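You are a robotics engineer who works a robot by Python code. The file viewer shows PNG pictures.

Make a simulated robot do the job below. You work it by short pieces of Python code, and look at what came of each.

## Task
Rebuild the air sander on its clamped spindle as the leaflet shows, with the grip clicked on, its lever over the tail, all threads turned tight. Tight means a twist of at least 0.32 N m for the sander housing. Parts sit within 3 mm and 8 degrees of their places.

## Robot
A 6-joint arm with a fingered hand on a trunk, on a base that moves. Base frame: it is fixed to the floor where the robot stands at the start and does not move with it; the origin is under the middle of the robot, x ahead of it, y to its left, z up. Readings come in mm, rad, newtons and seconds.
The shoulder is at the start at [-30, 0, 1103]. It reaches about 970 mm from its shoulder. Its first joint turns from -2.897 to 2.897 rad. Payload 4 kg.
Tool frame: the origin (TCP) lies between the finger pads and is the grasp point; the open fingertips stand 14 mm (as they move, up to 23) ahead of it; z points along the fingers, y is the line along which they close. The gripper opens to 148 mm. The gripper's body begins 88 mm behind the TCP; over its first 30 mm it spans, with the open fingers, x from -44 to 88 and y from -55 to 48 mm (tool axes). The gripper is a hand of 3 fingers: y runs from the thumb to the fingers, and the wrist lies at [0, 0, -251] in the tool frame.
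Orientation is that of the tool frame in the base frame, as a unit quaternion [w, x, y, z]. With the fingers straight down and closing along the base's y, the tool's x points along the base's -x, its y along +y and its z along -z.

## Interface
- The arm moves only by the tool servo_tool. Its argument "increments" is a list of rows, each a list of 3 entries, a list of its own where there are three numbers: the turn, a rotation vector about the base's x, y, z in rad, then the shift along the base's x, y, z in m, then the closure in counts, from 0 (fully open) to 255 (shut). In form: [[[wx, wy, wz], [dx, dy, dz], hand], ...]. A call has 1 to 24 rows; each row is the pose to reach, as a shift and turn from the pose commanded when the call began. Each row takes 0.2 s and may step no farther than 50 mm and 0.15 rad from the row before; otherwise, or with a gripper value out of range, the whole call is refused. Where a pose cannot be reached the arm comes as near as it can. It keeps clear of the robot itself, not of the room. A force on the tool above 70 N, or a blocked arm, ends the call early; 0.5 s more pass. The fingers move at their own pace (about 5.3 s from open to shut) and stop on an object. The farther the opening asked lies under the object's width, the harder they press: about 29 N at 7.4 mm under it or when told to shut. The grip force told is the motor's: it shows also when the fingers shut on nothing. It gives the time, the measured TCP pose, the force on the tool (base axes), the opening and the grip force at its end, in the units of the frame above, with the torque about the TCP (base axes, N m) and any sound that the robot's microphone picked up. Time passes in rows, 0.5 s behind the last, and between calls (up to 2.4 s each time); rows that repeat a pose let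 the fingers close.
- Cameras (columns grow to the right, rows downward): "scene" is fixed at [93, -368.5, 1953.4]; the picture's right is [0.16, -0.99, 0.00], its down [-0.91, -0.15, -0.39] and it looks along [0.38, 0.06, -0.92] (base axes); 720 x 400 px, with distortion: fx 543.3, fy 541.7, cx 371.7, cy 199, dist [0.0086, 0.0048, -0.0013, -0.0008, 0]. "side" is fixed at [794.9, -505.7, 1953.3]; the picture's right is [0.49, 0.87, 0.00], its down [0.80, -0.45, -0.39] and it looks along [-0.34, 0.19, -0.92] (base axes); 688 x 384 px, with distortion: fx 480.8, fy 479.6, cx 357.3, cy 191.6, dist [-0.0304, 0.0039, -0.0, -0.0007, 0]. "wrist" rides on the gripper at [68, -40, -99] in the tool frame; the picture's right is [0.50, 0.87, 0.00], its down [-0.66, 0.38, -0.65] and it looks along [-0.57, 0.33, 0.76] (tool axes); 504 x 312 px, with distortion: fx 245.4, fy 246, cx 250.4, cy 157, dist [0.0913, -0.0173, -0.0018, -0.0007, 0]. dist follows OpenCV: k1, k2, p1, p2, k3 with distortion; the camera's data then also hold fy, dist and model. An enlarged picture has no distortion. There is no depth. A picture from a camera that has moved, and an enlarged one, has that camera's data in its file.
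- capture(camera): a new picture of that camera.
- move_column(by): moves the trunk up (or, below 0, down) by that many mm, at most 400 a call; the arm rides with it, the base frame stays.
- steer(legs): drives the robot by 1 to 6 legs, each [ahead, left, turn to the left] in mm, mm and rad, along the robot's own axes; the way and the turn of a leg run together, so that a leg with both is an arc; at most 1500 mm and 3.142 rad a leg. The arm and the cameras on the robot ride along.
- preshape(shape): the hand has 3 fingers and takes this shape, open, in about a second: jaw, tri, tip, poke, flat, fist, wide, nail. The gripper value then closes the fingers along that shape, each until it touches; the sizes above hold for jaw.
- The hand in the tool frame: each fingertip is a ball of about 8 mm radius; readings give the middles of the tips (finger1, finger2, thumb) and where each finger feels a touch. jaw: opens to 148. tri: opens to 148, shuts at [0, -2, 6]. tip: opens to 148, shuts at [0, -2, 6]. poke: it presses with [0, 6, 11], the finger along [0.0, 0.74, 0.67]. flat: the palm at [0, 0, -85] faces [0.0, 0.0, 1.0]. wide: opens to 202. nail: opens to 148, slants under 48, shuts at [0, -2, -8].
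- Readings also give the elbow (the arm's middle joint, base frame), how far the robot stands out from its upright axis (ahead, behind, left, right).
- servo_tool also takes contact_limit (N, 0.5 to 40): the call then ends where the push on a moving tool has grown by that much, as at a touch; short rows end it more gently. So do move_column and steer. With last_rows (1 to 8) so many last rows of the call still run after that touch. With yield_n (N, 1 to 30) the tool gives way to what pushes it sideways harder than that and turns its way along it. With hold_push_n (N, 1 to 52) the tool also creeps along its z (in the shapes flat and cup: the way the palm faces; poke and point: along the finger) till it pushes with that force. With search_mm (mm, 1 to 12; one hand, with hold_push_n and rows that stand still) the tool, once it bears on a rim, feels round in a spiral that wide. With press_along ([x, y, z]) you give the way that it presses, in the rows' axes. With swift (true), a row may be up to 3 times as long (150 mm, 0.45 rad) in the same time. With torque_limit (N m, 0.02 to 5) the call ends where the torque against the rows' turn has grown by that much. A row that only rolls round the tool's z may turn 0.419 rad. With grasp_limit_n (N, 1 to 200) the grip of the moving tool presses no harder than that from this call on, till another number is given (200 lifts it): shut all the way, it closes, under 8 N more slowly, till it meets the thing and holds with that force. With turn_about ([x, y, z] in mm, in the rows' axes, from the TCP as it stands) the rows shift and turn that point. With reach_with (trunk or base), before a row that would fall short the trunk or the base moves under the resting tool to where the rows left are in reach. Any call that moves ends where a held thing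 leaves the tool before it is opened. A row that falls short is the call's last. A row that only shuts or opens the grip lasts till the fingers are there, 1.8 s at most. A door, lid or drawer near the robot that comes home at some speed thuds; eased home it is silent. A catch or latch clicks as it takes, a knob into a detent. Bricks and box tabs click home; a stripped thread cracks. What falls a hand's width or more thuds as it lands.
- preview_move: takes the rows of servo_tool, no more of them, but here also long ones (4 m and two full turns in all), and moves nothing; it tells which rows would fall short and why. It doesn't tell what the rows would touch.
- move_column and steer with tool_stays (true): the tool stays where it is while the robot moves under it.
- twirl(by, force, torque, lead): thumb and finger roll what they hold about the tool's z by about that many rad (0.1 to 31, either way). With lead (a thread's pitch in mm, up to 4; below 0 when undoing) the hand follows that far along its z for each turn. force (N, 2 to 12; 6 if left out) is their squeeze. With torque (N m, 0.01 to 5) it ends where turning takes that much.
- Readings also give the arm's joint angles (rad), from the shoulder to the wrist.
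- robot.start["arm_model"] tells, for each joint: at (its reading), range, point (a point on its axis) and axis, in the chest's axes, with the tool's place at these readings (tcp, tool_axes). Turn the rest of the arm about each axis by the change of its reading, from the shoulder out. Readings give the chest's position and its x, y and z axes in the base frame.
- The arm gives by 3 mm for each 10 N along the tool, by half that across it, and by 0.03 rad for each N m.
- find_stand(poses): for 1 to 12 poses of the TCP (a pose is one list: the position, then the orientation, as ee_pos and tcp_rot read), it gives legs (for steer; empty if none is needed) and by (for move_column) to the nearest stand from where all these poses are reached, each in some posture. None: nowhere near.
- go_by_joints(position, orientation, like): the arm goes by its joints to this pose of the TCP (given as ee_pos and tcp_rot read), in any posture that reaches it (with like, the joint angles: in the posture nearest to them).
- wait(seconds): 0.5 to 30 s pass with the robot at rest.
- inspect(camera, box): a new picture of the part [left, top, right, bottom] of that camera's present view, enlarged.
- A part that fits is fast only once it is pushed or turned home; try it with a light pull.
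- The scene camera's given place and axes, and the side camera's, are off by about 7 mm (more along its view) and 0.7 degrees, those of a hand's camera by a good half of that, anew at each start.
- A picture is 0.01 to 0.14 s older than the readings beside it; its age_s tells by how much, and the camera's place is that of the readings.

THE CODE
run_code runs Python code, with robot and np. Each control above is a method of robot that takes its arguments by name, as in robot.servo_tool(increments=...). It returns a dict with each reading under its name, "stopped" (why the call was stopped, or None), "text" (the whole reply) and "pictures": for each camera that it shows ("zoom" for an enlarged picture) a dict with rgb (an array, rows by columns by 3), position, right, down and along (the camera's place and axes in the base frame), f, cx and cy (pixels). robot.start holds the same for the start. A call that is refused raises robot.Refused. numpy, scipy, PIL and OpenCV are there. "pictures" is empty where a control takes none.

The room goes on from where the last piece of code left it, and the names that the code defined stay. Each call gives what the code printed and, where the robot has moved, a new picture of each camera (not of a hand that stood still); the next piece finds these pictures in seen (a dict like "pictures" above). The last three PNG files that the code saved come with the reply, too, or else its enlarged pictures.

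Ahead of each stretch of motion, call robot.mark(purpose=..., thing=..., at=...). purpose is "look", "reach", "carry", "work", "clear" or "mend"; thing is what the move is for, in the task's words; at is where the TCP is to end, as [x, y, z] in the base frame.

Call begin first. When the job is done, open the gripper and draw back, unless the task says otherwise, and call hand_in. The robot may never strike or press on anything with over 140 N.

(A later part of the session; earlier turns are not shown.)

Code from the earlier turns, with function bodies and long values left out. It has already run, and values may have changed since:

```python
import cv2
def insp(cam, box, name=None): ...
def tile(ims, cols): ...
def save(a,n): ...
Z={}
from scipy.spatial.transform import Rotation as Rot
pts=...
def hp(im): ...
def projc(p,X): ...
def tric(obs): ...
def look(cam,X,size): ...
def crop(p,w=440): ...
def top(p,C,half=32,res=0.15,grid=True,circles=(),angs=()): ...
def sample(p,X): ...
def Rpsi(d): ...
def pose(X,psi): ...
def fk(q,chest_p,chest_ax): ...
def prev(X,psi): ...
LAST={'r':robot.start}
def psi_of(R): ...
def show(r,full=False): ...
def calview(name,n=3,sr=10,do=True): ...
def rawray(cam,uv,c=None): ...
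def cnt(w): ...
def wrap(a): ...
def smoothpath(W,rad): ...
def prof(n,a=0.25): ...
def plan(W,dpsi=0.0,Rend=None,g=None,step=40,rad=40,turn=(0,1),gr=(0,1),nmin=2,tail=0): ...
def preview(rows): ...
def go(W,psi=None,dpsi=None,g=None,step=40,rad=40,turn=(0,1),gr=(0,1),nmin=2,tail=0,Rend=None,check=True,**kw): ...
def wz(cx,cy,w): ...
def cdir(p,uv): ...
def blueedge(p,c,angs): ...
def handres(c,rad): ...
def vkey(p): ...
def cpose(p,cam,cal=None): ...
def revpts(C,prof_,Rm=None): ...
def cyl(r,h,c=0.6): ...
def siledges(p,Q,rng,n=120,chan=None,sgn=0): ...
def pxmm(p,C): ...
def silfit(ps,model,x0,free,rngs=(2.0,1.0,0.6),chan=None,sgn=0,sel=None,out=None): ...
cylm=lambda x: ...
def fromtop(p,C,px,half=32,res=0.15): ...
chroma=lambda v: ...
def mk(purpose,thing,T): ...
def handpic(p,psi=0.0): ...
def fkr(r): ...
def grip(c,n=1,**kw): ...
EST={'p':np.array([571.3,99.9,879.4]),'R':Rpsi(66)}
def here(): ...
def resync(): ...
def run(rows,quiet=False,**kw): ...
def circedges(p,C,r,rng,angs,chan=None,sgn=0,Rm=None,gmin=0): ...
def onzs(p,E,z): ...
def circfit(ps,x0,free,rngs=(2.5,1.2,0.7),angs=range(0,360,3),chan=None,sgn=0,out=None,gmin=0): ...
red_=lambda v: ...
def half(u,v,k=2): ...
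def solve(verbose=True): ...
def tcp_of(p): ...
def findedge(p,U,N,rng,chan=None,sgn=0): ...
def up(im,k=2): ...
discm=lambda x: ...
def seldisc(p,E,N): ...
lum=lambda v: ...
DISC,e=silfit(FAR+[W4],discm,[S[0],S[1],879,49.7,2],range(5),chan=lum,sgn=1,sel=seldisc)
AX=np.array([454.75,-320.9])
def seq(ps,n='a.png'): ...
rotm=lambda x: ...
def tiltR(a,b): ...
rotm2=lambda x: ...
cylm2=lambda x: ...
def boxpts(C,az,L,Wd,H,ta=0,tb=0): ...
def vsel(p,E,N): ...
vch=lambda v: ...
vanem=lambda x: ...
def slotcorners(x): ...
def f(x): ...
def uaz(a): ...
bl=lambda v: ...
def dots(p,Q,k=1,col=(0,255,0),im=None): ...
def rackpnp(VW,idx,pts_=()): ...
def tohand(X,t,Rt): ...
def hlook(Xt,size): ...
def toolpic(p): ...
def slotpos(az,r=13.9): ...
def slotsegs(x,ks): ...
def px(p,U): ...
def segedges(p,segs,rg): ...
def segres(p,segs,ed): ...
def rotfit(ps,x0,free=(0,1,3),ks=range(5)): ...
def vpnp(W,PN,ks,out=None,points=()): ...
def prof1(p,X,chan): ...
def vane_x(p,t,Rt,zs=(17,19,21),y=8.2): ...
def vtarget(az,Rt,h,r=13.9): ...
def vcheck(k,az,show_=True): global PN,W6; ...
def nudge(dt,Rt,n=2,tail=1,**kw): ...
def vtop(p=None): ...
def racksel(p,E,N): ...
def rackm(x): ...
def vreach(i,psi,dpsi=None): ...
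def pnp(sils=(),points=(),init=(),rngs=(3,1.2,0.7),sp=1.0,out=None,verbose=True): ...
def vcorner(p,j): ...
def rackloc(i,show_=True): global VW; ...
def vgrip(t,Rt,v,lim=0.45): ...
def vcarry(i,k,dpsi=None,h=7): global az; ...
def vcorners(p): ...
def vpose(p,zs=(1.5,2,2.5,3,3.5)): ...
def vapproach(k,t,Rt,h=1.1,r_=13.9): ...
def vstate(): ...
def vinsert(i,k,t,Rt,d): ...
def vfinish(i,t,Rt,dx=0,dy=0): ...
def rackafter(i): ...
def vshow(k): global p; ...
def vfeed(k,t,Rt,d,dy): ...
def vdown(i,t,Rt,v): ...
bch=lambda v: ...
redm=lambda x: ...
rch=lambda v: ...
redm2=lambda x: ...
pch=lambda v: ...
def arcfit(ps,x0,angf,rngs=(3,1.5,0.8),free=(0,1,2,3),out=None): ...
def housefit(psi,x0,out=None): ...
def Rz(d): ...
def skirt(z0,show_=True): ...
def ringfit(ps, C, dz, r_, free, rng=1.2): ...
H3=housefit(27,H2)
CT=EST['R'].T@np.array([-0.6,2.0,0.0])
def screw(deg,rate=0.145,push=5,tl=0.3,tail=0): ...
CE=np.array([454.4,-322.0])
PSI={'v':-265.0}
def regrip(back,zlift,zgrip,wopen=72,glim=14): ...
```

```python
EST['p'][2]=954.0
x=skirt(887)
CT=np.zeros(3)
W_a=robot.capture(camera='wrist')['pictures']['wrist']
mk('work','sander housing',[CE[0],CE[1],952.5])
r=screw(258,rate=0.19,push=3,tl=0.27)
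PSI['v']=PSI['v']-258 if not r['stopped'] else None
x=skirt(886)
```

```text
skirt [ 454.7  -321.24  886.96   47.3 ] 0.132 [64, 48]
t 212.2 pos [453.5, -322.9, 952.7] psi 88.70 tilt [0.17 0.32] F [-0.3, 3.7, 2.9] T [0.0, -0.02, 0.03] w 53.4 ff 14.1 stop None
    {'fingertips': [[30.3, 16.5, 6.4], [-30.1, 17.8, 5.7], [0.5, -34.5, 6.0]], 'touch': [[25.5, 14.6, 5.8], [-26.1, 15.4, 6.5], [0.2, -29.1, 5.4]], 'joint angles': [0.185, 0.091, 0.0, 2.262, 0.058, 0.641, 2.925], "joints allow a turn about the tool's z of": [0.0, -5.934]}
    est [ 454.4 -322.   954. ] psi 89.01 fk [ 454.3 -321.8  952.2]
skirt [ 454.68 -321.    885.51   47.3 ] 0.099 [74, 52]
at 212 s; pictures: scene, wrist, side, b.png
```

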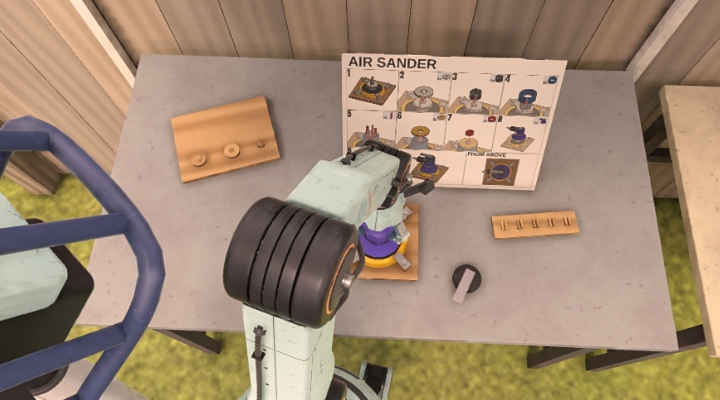

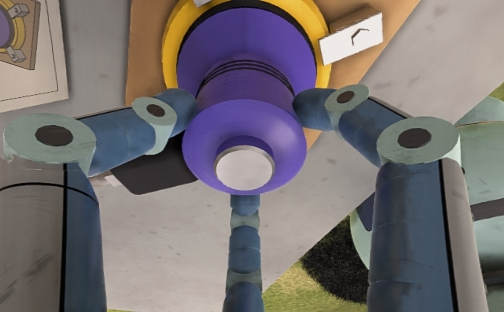

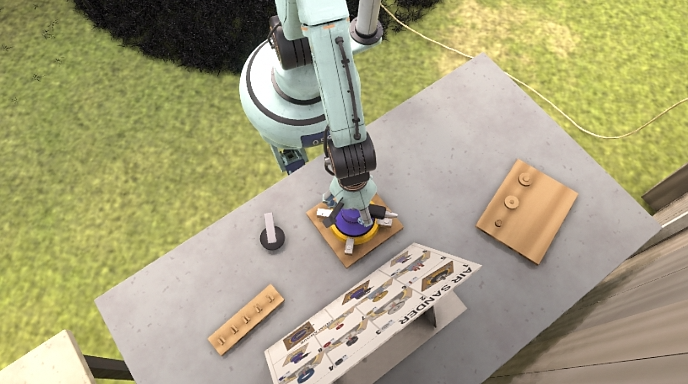

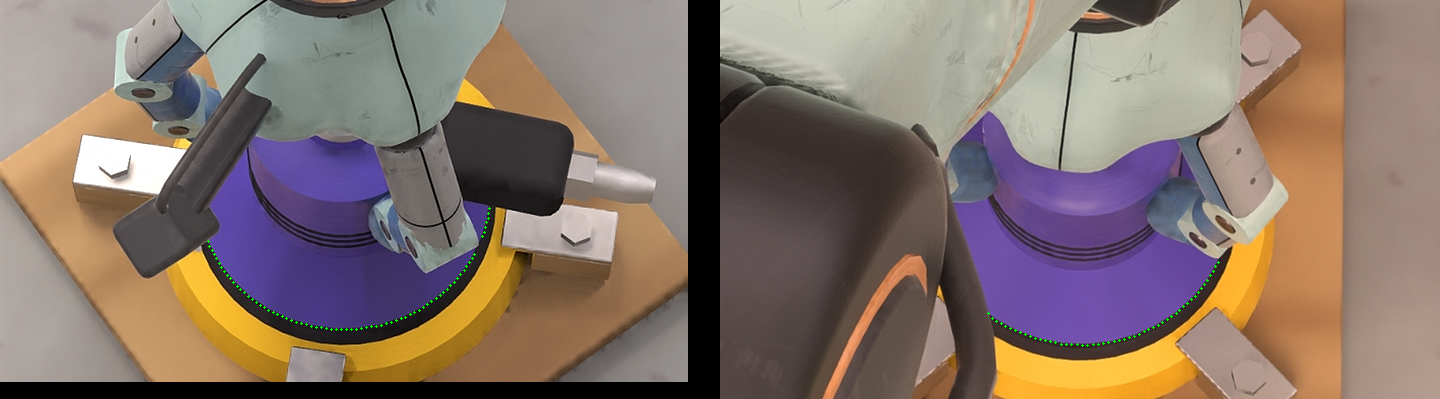

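```python
def tailpic(az,z,cams=('side','scene')):
    ims=[]
    for c in cams:
        C=np.r_[AX+50*uaz(az)[:2],z]
        p=look(c,C,150)
        ims.append(top(p,np.r_[AX,z],110,0.3,[13.5,30,99],[az]))
    save(tile(ims,2),'a.png')
tailpic(47,944.8)
```

```text
at 212 s; pictures: a.png
```

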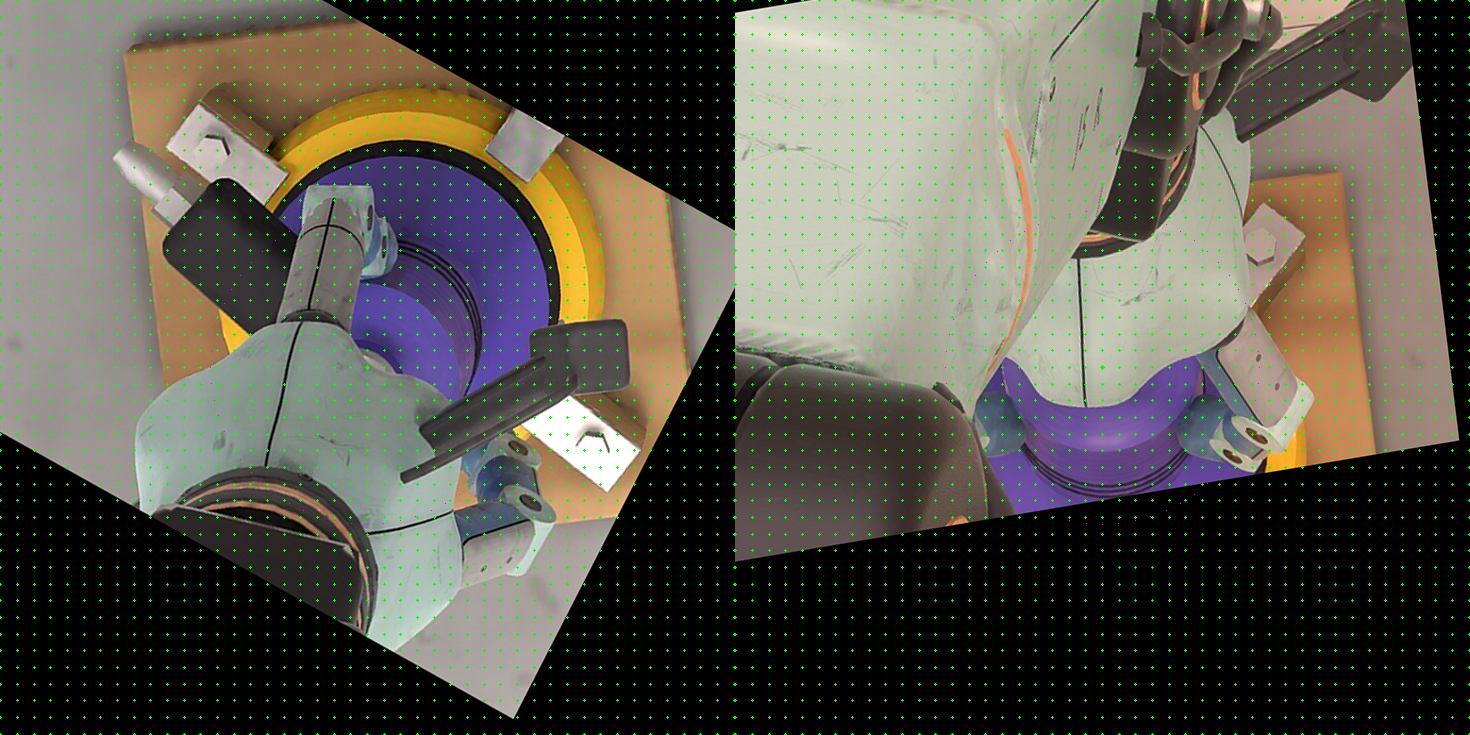

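```python
CE=np.array([454.15,-321.7])
EST['p'][2]-=1.0   # commanded pose lies lower by the push's give
r=regrip(337,976,953.5)
assert not r['stopped'] and abs(r['grip_width']-53.5)<3
mk('work','sander housing',[CE[0],CE[1],951.5])
r=screw(270,rate=0.2,push=3,tl=0.27)
if not r['stopped']:
    PSI['v']-=270
    r=screw(67,rate=0.085,push=3,tl=0.27)
    if not r['stopped']: PSI['v']-=67
x=skirt(884)
```

```text
Traceback (most recent call last):
  File "code109", line 3, in <module>
    r=regrip(337,976,953.5)
  File "code106", line 23, in regrip
    if not t.startswith('every row'): raise RuntimeError(t)
                                      ^^^^^^^^^^^^^^^^^^^^^
RuntimeError: would fall short: row 18, 19, 20, 21, 22, 23, 24 (row 18: joint 6 at its end (1 is at the shoulder); short by 2.0 mm and 0.75 rad; another posture of the arm reaches the last pose; with reach_with the robot looks for a place from which the rows are in reach)
at 212 s; pictures: scene, wrist, side
```

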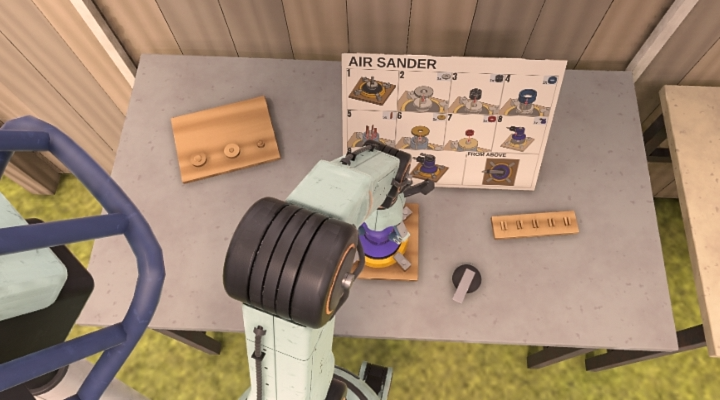

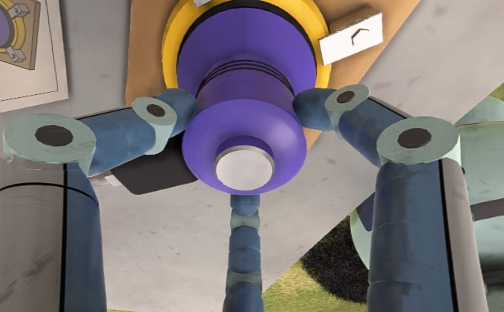

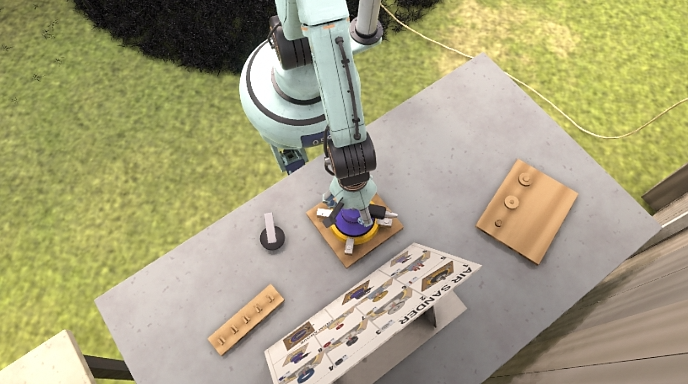

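```python
def preview(rows):
    k=int(np.ceil(len(rows)/24)); rr=rows[::-1][::k][::-1]
    inc=[];prev=np.zeros(3)
    for R_,x,gg in rr:
        v=R_.as_rotvec(); n=np.linalg.norm(v)
        if n>1e-6:
            v2=v/n*(n-2*np.pi)
            if np.linalg.norm(v2-prev)<np.linalg.norm(v-prev): v=v2
        prev=v; inc.append([[float(a) for a in v],[float(a) for a in x/1000],int(gg)])
    return robot.preview_move(increments=inc)['text'].split('\n')[0]
print(EST['p'],PSI)
r=regrip(337,976,953.5)
assert not r['stopped'] and abs(r['grip_width']-53.5)<3
mk('work','sander housing',[CE[0],CE[1],951.5])
r=screw(270,rate=0.2,push=3,tl=0.27)
if not r['stopped']:
    PSI['v']-=270
    r=screw(67,rate=0.085,push=3,tl=0.27)
    if not r['stopped']: PSI['v']-=67
x=skirt(884)
```

```text
[ 454.4        -322.          951.43642602] {'v': -271.0}
t 219.3 pos [455.1, -321.9, 955.4] psi 65.76 tilt [-0.06  0.51] F [0.9, -0.5, -0.7] T [0.0, 0.01, 0.03] w 53.8 ff 14.0 stop None
    {'mean force': [0.1, 0.0, 0.06], 'fingertips': [[30.3, 16.5, 6.4], [-30.1, 17.8, 5.7], [0.5, -34.5, 6.0]], 'touch': [[25.9, 15.2, 5.9], [-26.2, 15.3, 6.5], [0.1, -29.2, 6.2]], 'joint angles': [0.185, 0.087, 0.0, 2.257, 0.054, 0.651, -2.955], "joints allow a turn about the tool's z of": [5.934, 0.0]}
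    est [ 454.15 -321.7   953.5 ] psi 66.01 fk [ 455.  -322.7  954.7]
t 224.6 pos [454.4, -320.5, 953.4] psi 155.99 tilt [-0.31  0.18] F [-2.0, 1.3, 0.8] T [0.03, -0.02, 0.09] w 55.3 ff 13.8 stop None
    {'fingertips': [[29.3, 17.0, 5.2], [-30.3, 18.1, 4.9], [-0.1, -34.6, 4.8]], 'touch': [[25.8, 14.3, 5.6], [-26.5, 14.9, 5.0], [-0.2, -30.8, 5.0]], 'joint angles': [0.182, 0.093, 0.0, 2.257, 0.051, 0.651, 1.763], "joints allow a turn about the tool's z of": [1.222, -4.712]}
    est [ 454.15 -321.7   953.5 ] psi 156.01 fk [ 454.  -322.   952.6]
t 227.8 pos [454.3, -320.8, 953.0] psi 89.27 tilt [0.16 0.32] F [-0.7, 0.8, 3.2] T [0.0, 0.03, 0.06] w 55.3 ff 14.0 stop None
    {'fingertips': [[29.3, 17.0, 5.2], [-31.1, 17.1, 5.3], [-0.1, -34.6, 4.8]], 'touch': [[24.5, 15.4, 5.0], [-26.0, 14.0, 5.4], [0.0, -29.2, 5.0]], 'joint angles': [0.185, 0.089, 0.0, 2.264, 0.058, 0.639, 2.918], "joints allow a turn about the tool's z of": [0.0, -5.934]}
    est [ 454.15 -321.7   952.99] psi 89.01 fk [ 454.1 -322.1  952.4]
skirt [ 454.7  -320.96  883.64   47.3 ] 0.099 [78, 53]
at 228 s; pictures: scene, wrist, side, b.png
```

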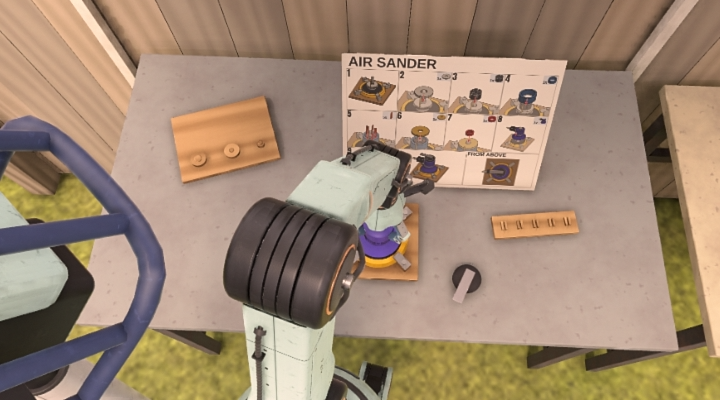

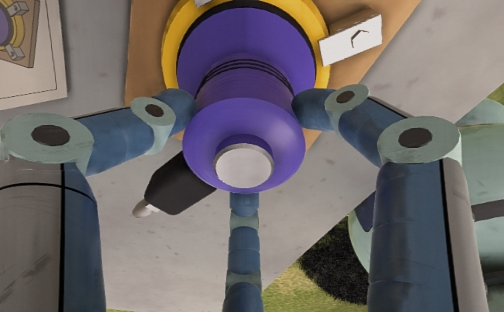

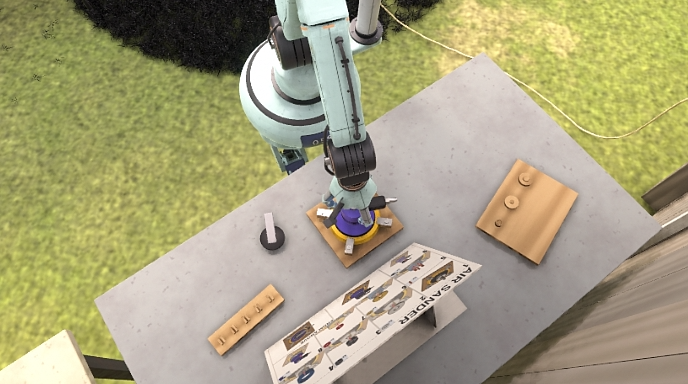

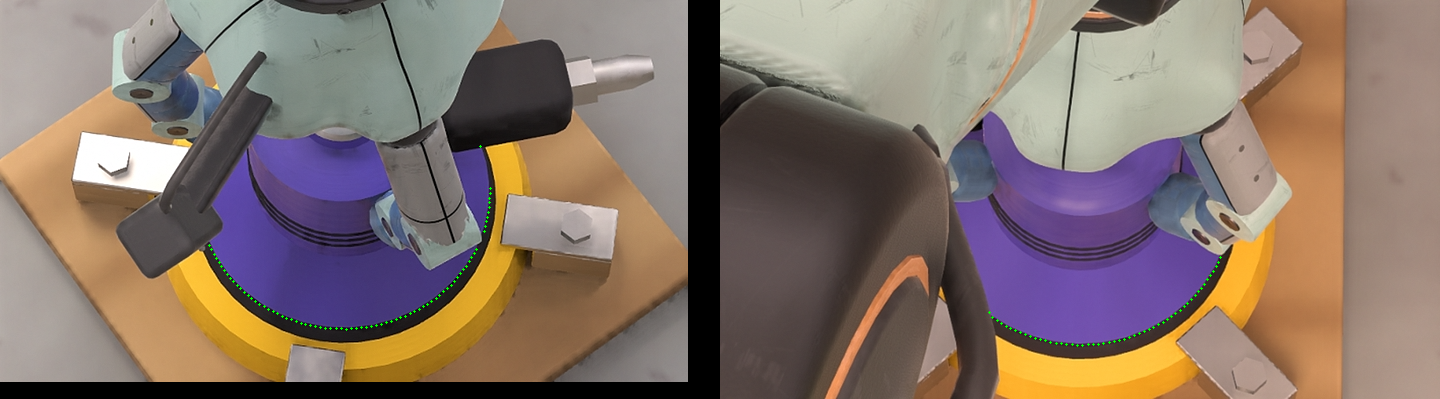

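```python
def tailaz(az0,z):
    best=[]
    for c in ('side','scene'):
        C=np.r_[AX+85*uaz(az0)[:2],z]; p=look(c,C,100)
        best.append(top(p,np.r_[AX,z],110,0.3,False,[13.5,30,99],[az0]))
    save(tile(best,2),'a.png')
EST['p'][2]=952.4
r=regrip(263,974,952.2)
assert not r['stopped'] and abs(r['grip_width']-54)<3
mk('work','sander housing',[CE[0],CE[1],950.7])
r=screw(263,rate=0.195,push=3,tl=0.27)
if not r['stopped']: PSI['v']-=263
x=skirt(882.3)
tailaz(169,941.5)
```

```text
t 234.0 pos [455.5, -323.3, 951.8] psi -8.02 tilt [ 0.33 -0.14] F [-0.1, -0.2, -0.9] T [-0.03, 0.03, -0.04] w 55.9 ff 14.3 stop None
    {'mean force': [-0.18, 0.27, 0.17], 'fingertips': [[30.7, 17.8, 4.3], [-30.6, 16.8, 4.4], [-0.1, -34.6, 4.8]], 'touch': [[26.3, 14.7, 5.4], [-24.1, 15.2, 5.2], [0.3, -30.3, 5.1]], 'joint angles': [0.18, 0.091, 0.0, 2.264, 0.044, 0.634, -1.653], "joints allow a turn about the tool's z of": [4.538, -1.222]}
    est [ 454.15 -321.7   952.2 ] psi -7.99 fk [ 455.  -322.4  951.5]
t 237.6 pos [454.5, -322.6, 951.8] psi -159.02 tilt [-0.49  0.14] F [3.9, 0.6, -0.2] T [-0.06, 0.02, 0.04] w 55.5 ff 13.9 stop stopped in row 16: the torque grew by the amount asked; the commanded pose is now the measured one
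    {'fingertips': [[29.0, 17.8, 5.4], [-30.7, 17.2, 6.6], [-0.1, -34.6, 4.8]], 'touch': [[25.3, 16.0, 4.9], [-26.1, 13.5, 6.0], [-0.1, -30.1, 5.4]], 'joint angles': [0.18, 0.098, 0.0, 2.257, 0.045, 0.648, 0.983], "joints allow a turn about the tool's z of": [1.92, -4.014], 'stopped in row 16': 'the torque grew by the amount asked; the commanded pose is now the measured one'}
    est [ 455.23 -322.35  951.45] psi -159.00 fk [ 453.9 -322.1  951.1]
rn about the tool's z of: [1.92, -4.014]
trunk travel left (down, up): [-254.0, 62.0]
robot x, y, heading: [126.8, -257.1, -0.006]
stands out: [403.0, 290.0, 356.0, 260.0]
chest position: [67.8, -257.7, 1107.7]
chest axes: [[0.9885, -0.0075, -0.1512], [0.0075, 1.0, -0.0001], [0.1512, -0.001, 0.9885]]
stopped in row 16: the torque grew by the amount asked; the commanded pose is now the measured one
skirt [ 454.64 -320.74  883.11   47.3 ] 0.137 [79, 48]
at 238 s; pictures: scene, wrist, side, b.png, a.png
```

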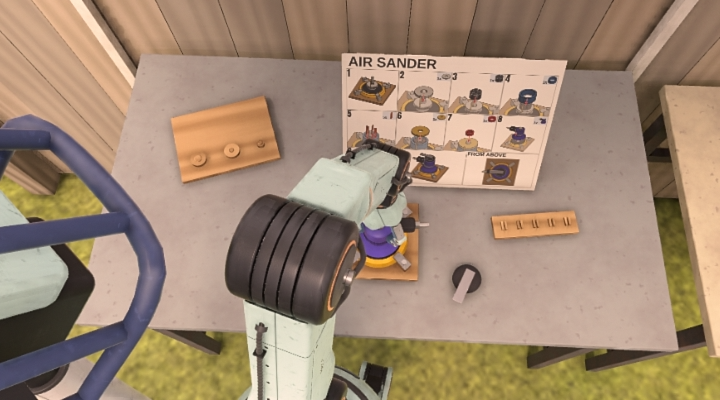

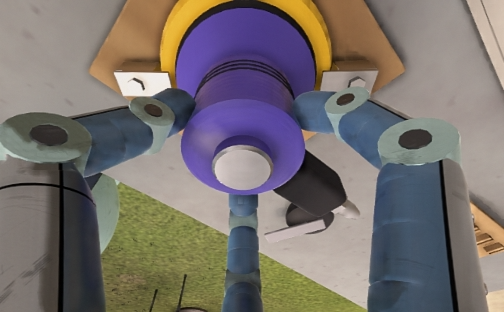

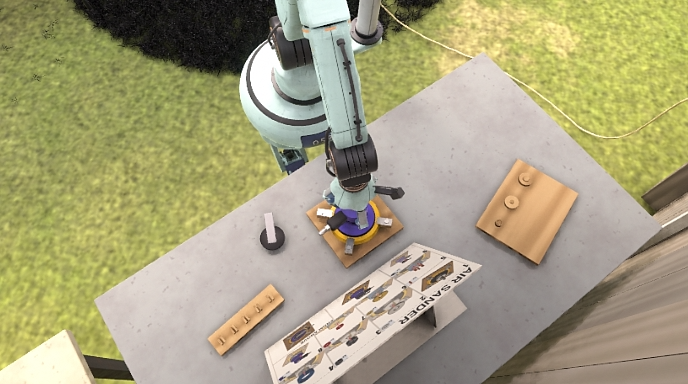

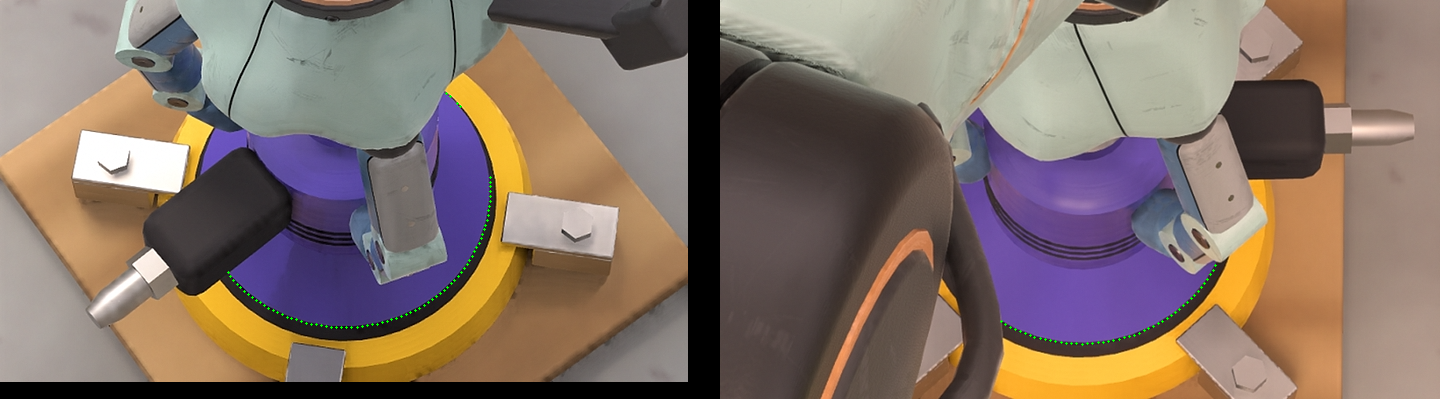

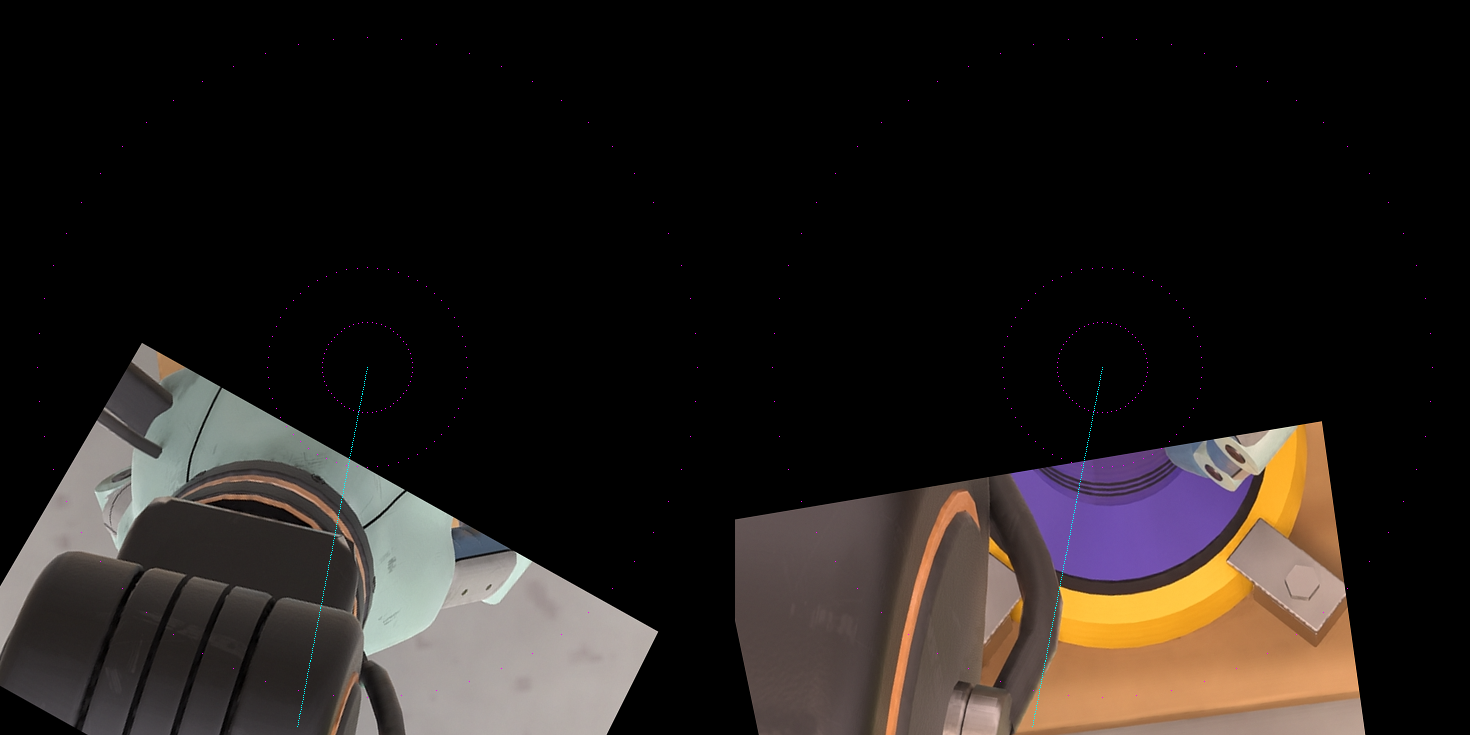

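```python
def tailaz(az0,z,name='a.png'):
    ims=[];out=[]
    for c in ('side','scene'):
        C=np.r_[AX+80*uaz(az0)[:2],z]; p=look(c,C,75)
        u=np.r_[uaz(az0)[:2],0];v=np.array([-u[1],u[0],0])
        rr=np.arange(55,106,0.1);tt=np.arange(20,-20,-0.1)
        X=np.r_[AX,z]+rr[None,:,None]*u+tt[:,None,None]*v
        uv=projc(p,X).astype(np.float32);im=cv2.remap(p['rgb'],uv[...,0],uv[...,1],cv2.INTER_CUBIC)
        for k in range(-15,16,5): im[200-k*10,::8]=(0,255,0) if k else (255,0,0)
        ims.append(im)
    save(tile(ims,2),name)
tailaz(281,942.3,'c.png')
PSI['v']=-159.0
mk('work','sander housing',[CE[0],CE[1],951.3])
rows=[(Rot.from_euler('z',-14*(i+1)/24,degrees=True),np.zeros(3),255) for i in range(24)]
r=run(rows,torque_limit=0.47,grasp_limit_n=200)
print(r['text'][-200:])
tailaz(281,942.3)
```

```text
t 241.8 pos [454.2, -322.5, 951.4] psi -163.32 tilt [-0.36  0.06] F [-0.1, 1.1, 0.1] T [0.01, 0.02, 0.42] w 55.1 ff 28.6 stop stopped in row 11: the torque grew by the amount asked; the commanded pose is now the measured one
    {'fingertips': [[29.0, 17.8, 5.4], [-29.9, 17.2, 4.2], [-0.1, -33.0, 4.5]], 'touch': [[24.4, 15.3, 5.0], [-26.6, 14.9, 5.1], [0.1, -29.6, 5.1]], 'joint angles': [0.178, 0.099, 0.0, 2.257, 0.044, 0.646, 1.058], "joints allow a turn about the tool's z of": [1.92, -4.014], 'stopped in row 11': 'the torque grew by the amount asked; the commanded pose is now the measured one'}
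    est [ 454.93 -322.03  950.99] psi -163.29 fk [ 454.  -321.7  950.8]
7.8, 1107.7]
chest axes: [[0.9885, -0.0076, -0.151], [0.0076, 1.0, -0.0001], [0.151, -0.001, 0.9885]]
stopped in row 11: the torque grew by the amount asked; the commanded pose is now the measured one
at 242 s; pictures: scene, wrist, side, c.png, a.png
```

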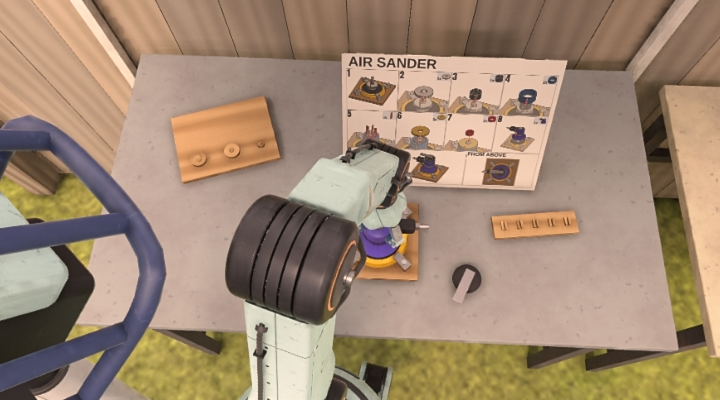

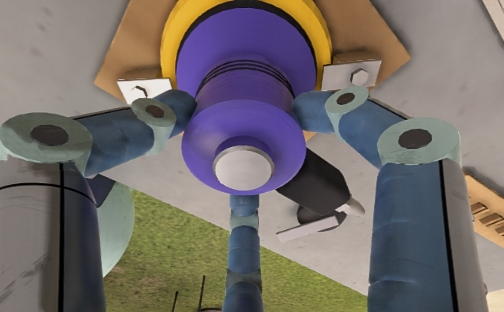

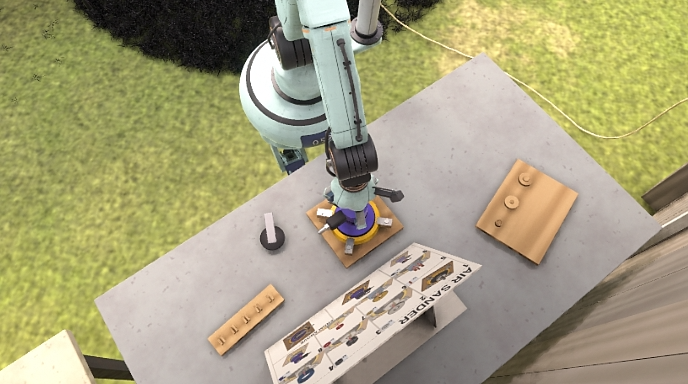

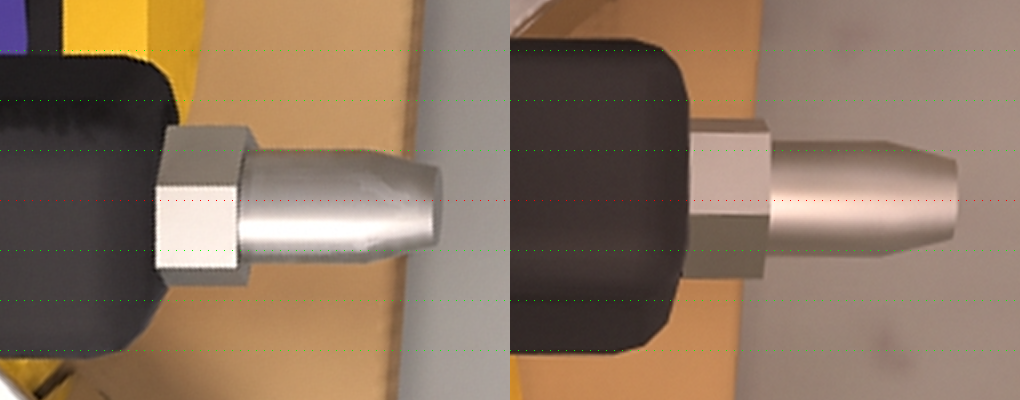

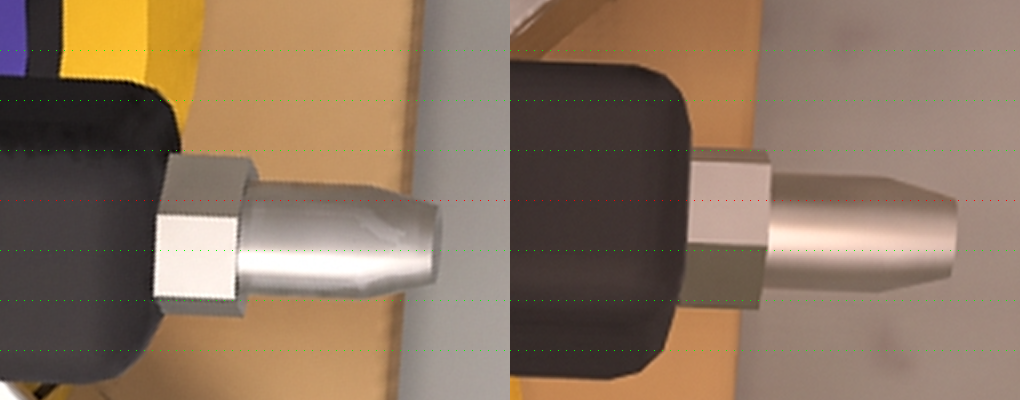

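```python
print('DISC',DISC, 'H3',H3)
b=insp('scene',[408,148,462,178])
L9=b
im=cv2.resize(b['rgb'],None,fx=2,fy=2,interpolation=cv2.INTER_CUBIC)
save(im,'a.png')
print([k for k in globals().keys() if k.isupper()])
```

```text
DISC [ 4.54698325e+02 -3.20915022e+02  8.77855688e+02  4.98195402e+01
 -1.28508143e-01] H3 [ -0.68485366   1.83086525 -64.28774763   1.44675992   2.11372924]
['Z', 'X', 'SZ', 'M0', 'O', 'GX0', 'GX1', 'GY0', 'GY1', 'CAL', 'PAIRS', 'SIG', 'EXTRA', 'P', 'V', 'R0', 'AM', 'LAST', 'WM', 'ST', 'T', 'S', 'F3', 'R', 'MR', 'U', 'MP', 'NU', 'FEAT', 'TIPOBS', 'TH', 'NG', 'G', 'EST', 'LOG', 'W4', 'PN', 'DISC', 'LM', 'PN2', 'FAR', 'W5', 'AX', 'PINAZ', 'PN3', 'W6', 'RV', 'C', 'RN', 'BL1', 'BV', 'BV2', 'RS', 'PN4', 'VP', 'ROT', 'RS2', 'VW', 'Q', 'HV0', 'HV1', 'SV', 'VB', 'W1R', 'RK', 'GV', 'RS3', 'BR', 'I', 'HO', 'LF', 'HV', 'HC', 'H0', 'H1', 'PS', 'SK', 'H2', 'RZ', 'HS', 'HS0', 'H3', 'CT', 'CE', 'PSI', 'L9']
at 242 s; pictures: a.png
```

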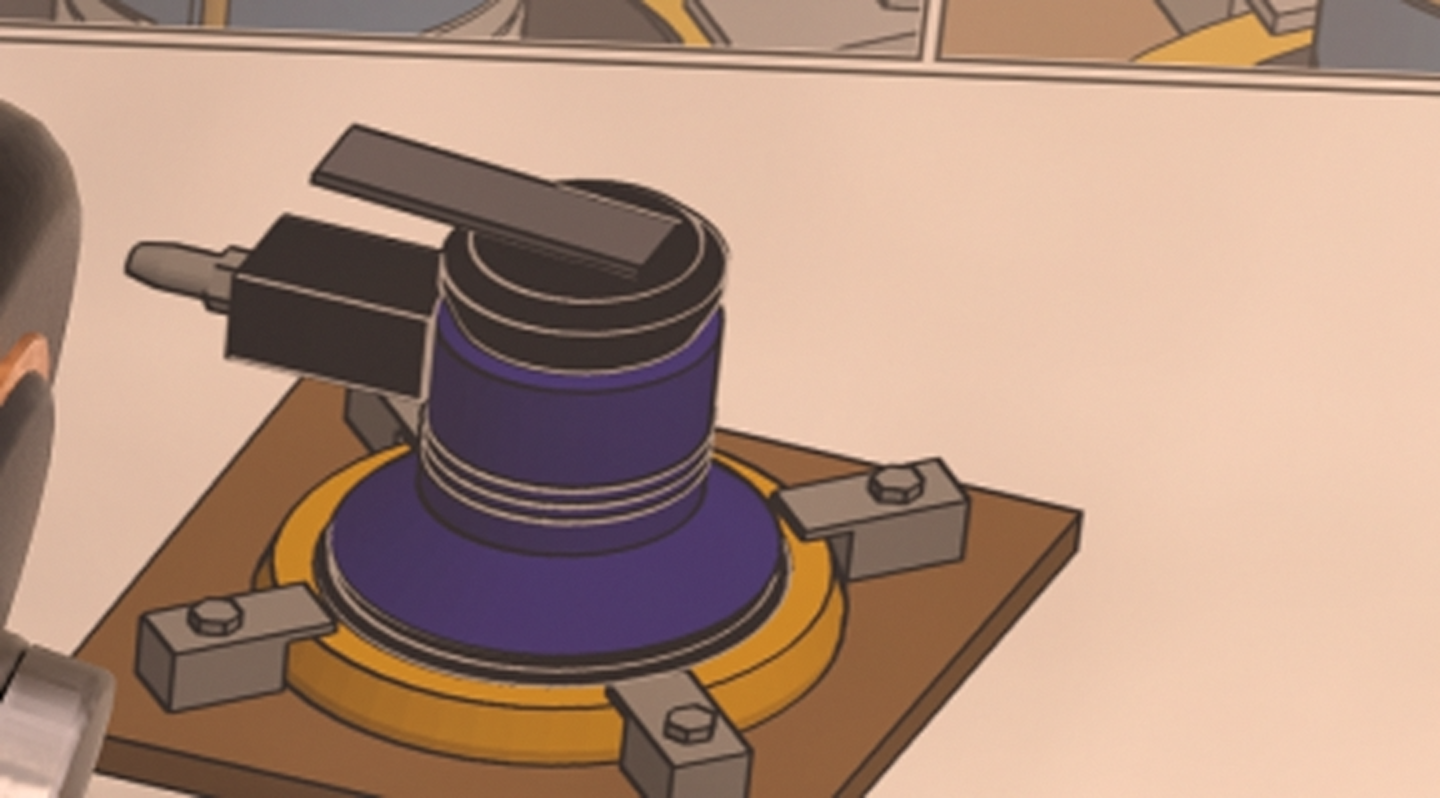

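```python
GC=np.array([395,-508,865.])
GP=[look('scene',GC+[-15,5,0],125),look('side',GC+[-15,5,0],125),look('wrist',GC+[-15,5,0],110)]
ims=[cv2.resize(p['rgb'],None,fx=1.0,fy=1.0,interpolation=cv2.INTER_CUBIC) for p in GP]
gam=lambda im,g=0.55:(255*(im/255.)**g).astype(np.uint8)
save(tile([gam(i) for i in ims]+[gam(Z['w0_gr']['rgb'])],2),'a.png')
print(pts['lever_a'],pts['lever_b'])
```

```text
[('sc_gr', (279, 301)), ('si_gr', (345, 74)), ('w0_gr', (315, 127))] [('sc_gr', (331, 326)), ('si_gr', (298, 82)), ('w0_gr', (249, 75))]
at 242 s; pictures: a.png
```

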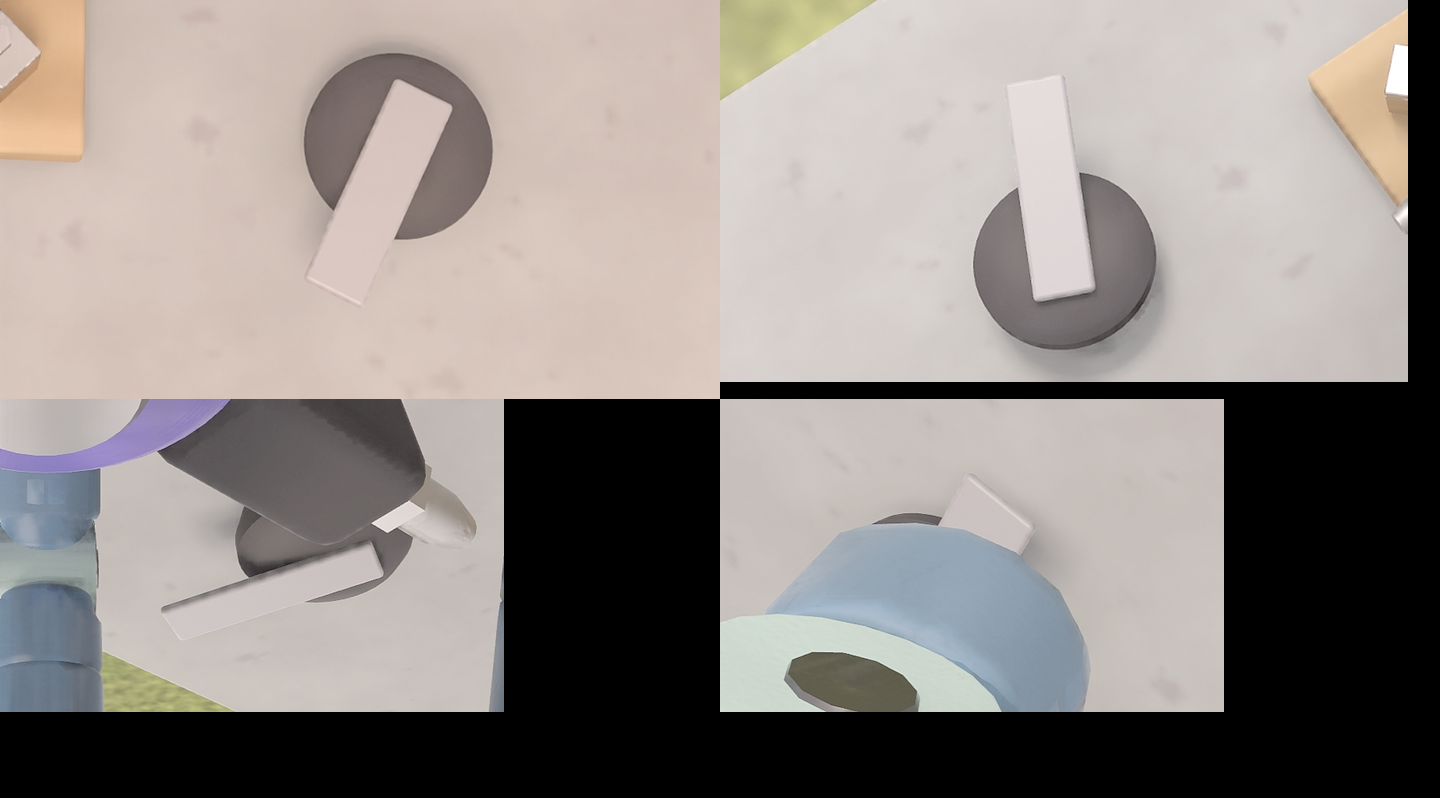

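```python
cor={'oa':[(305,278),(1064-720,74)],'ob':[(361,304),(1005-720,83)],'ia':[(397,78),(1096-720,291)],'ib':[(453,105),(1035-720,301)]}
CO={k:tric([(GP[0],v[0]),(GP[1],v[1])]) for k,v in cor.items()}
for k,v in CO.items(): print(k,v[0].round(1),v[1].round(2))
o=(CO['oa'][0]+CO['ob'][0])/2;i_=(CO['ia'][0]+CO['ib'][0])/2;d=o-i_;print('az',np.degrees(np.arctan2(d[1],d[0])),np.linalg.norm(d))
G2=[look('scene',GC,80),look('side',GC,80)]
seld=lambda p,E,N:(px(p,E-4*N).max(1)<90)&(px(p,E+5*N).max(1)>75)
out=[]
gm=lambda x:revpts(x[:3],[(x[3],0),(x[3],0.01)])
xg,e=silfit(G2,gm,[395,-508,861,29.5],[0,1,2,3],rngs=(5,2,1,0.6),chan=lum,sgn=1,sel=seld,out=out);print(xg,e)
save(tile([gam(o_) for o_ in out]+[gam(p['rgb'],0.4) for p in G2],2),'a.png')
save(up(gam(GP[2]['rgb'],0.45)),'b.png')
```

```text
oa [ 348.9 -486.5  879.8] [0.45 0.45]
ob [ 343.2 -504.4  881.8] [0.07 0.07]
ia [ 418.8 -509.2  872.7] [0.4 0.4]
ib [ 412.6 -527.5  873.7] [0.17 0.17]
az 161.77459585447428 73.71504263507603
[ 400.37736947 -513.36130246  861.81805468   30.17624317] 0.18745819138380157
at 242 s; pictures: a.png, b.png
```

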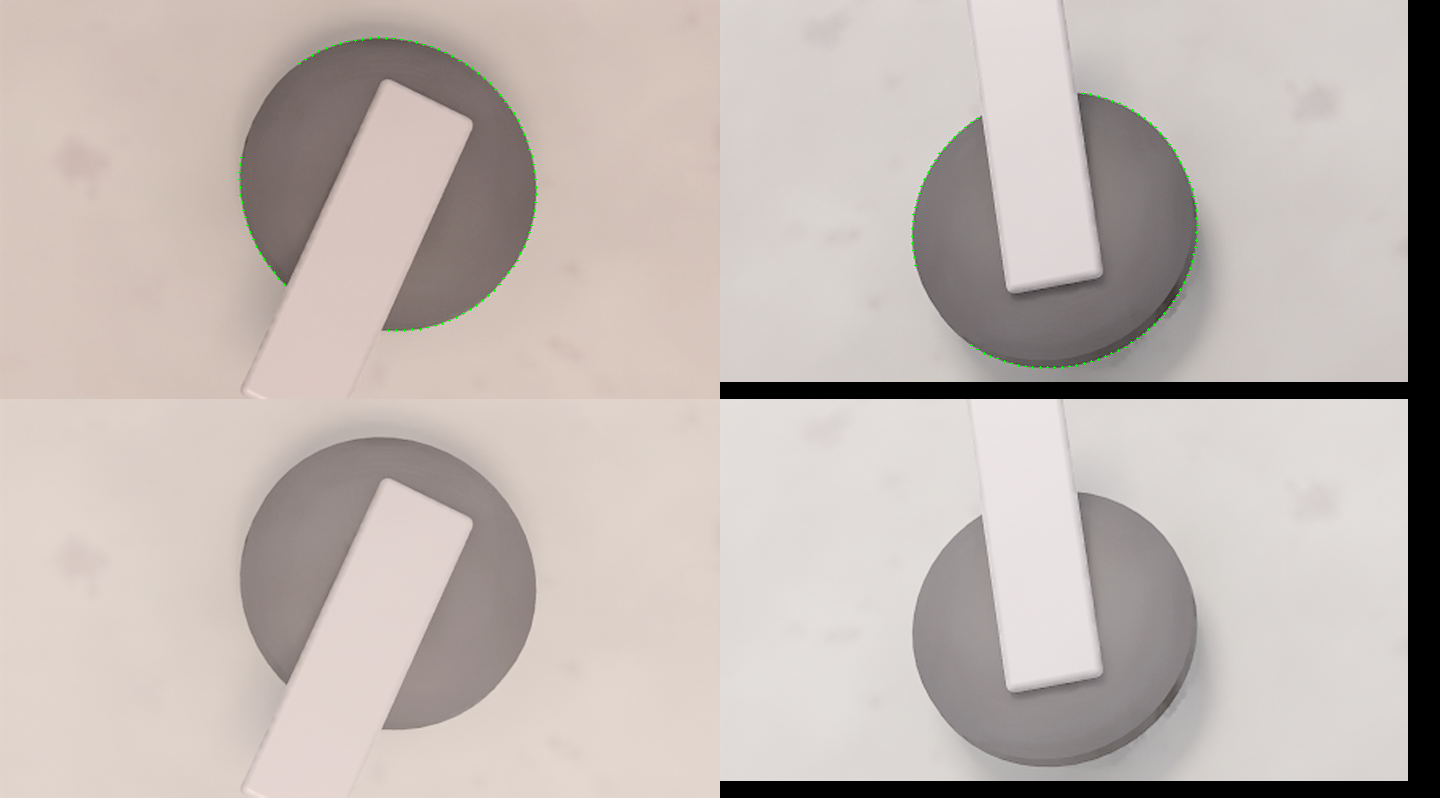

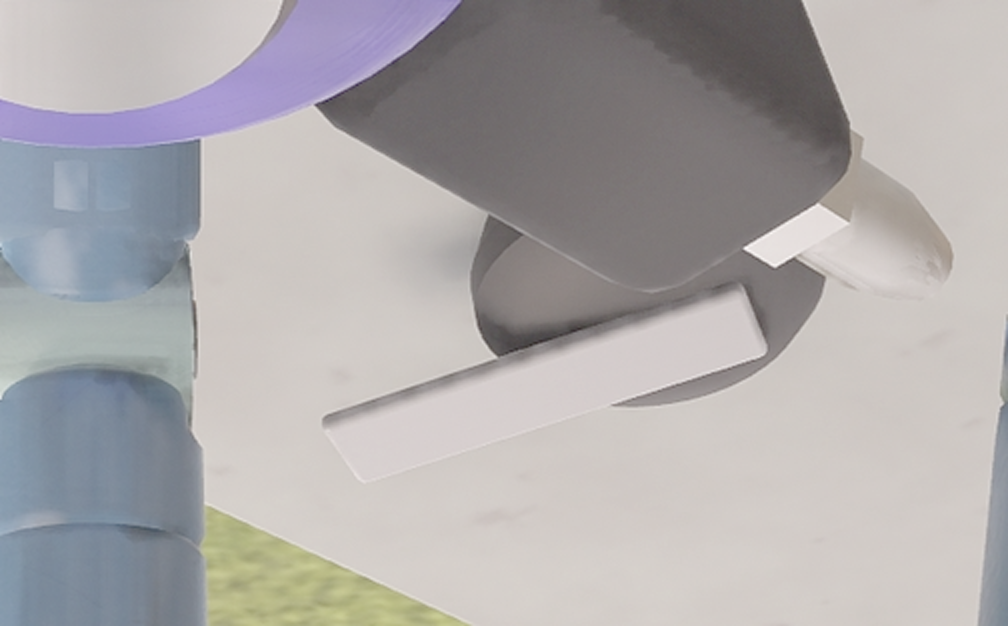

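```python
GC=np.array([400.4,-513.35,862.5]);g=cnt(78)
mk('clear','sander housing',[454.5,-322,995])
r=grip(g,1)
mk('reach','grip',[GC[0],GC[1],867.5])
p=EST['p'].copy()
r=go([[p[0],p[1],1005],[GC[0]+4,GC[1]+14,995],[GC[0],GC[1]-0.8,900]],psi=-168.2,g=g,rad=25,step=32,turn=(0.2,0.9))
```

```text
t 242.9 pos [452.6, -321.8, 950.2] psi -164.02 tilt [-0.6   0.15] F [-0.6, 0.2, 0.4] T [0.01, -0.01, 0.02] w 78.6 ff 0.1 stop None
    {'mean force': [0.38, 0.78, 0.33], 'fingertips': [[41.2, 23.9, 4.9], [-40.3, 24.4, 6.0], [0.1, -47.0, 5.0]], 'joint angles': [0.18, 0.099, 0.0, 2.257, 0.044, 0.646, 1.072], "joints allow a turn about the tool's z of": [1.92, -4.014]}
14 rows to [ 400.4  -514.15  900.  ]
t 246.2 pos [401.2, -513.7, 899.0] psi -168.98 tilt [-0.26  0.32] F [0.2, 0.1, 0.4] T [0.0, -0.01, 0.03] w 77.4 ff 0.0 stop None
    {'fingertips': [[40.9, 23.7, 5.7], [-40.3, 24.4, 6.0], [0.4, -46.2, 6.4]], 'joint angles': [0.709, 0.312, 0.0, 2.183, 0.19, 0.546, 0.504], "joints allow a turn about the tool's z of": [2.443, -3.491]}
    est [ 400.4  -514.15  900.  ] psi -168.20 fk [ 400.  -513.   898.6]
at 246 s; pictures: scene, wrist, side
```

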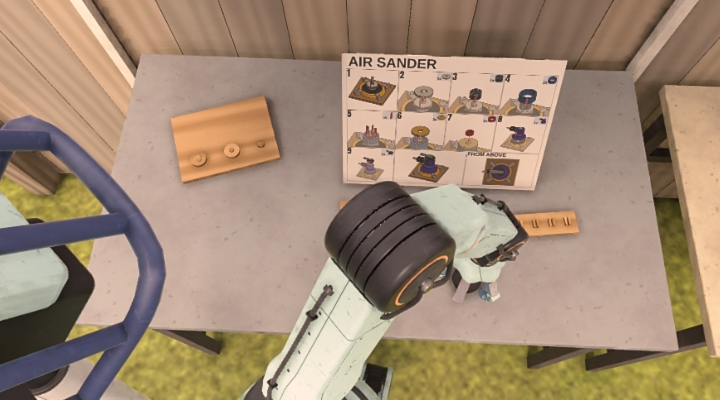

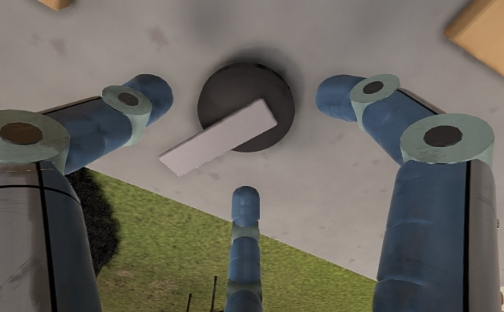

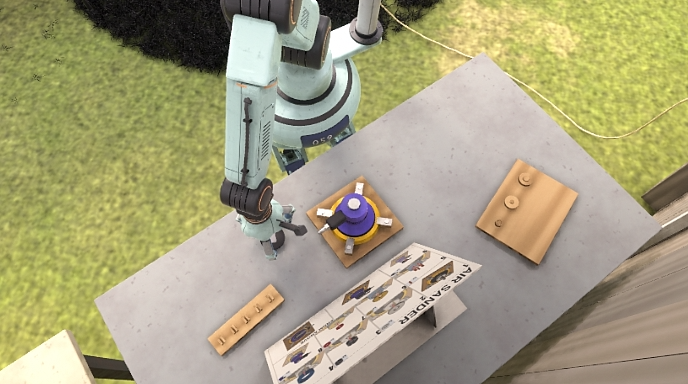

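```python
pw=hlook([0,0,37],85);h=handpic(pw,-168.6)
hs=look('side',[AX[0],AX[1]-15,935],150)
l9=insp('scene',[342,150,400,182])
save(tile([up(gam(pw['rgb'],0.45))],1),'a.png')
save(tile([hs['rgb'],l9['rgb']],2),'b.png')
out=[]
gm2=lambda x:revpts(x[:3],[(x[3],0),(x[4],-x[5])])
xg,e=silfit([h],gm2,[0,0,-37,29.8,27,12.5],[0,1,2],rngs=(4,2,1,0.6),chan=lum,sgn=1,sel=lambda p,E,N:(px(p,E-4*N).max(1)<80),out=out);print(xg,e)
save(up(gam(out[0])),'c.png')
```

```text
[ -1.53959772  -2.49674043 -34.77687988  29.8         27.
  12.5       ] 0.10537873616067314
at 246 s; pictures: a.png, b.png, c.png
```

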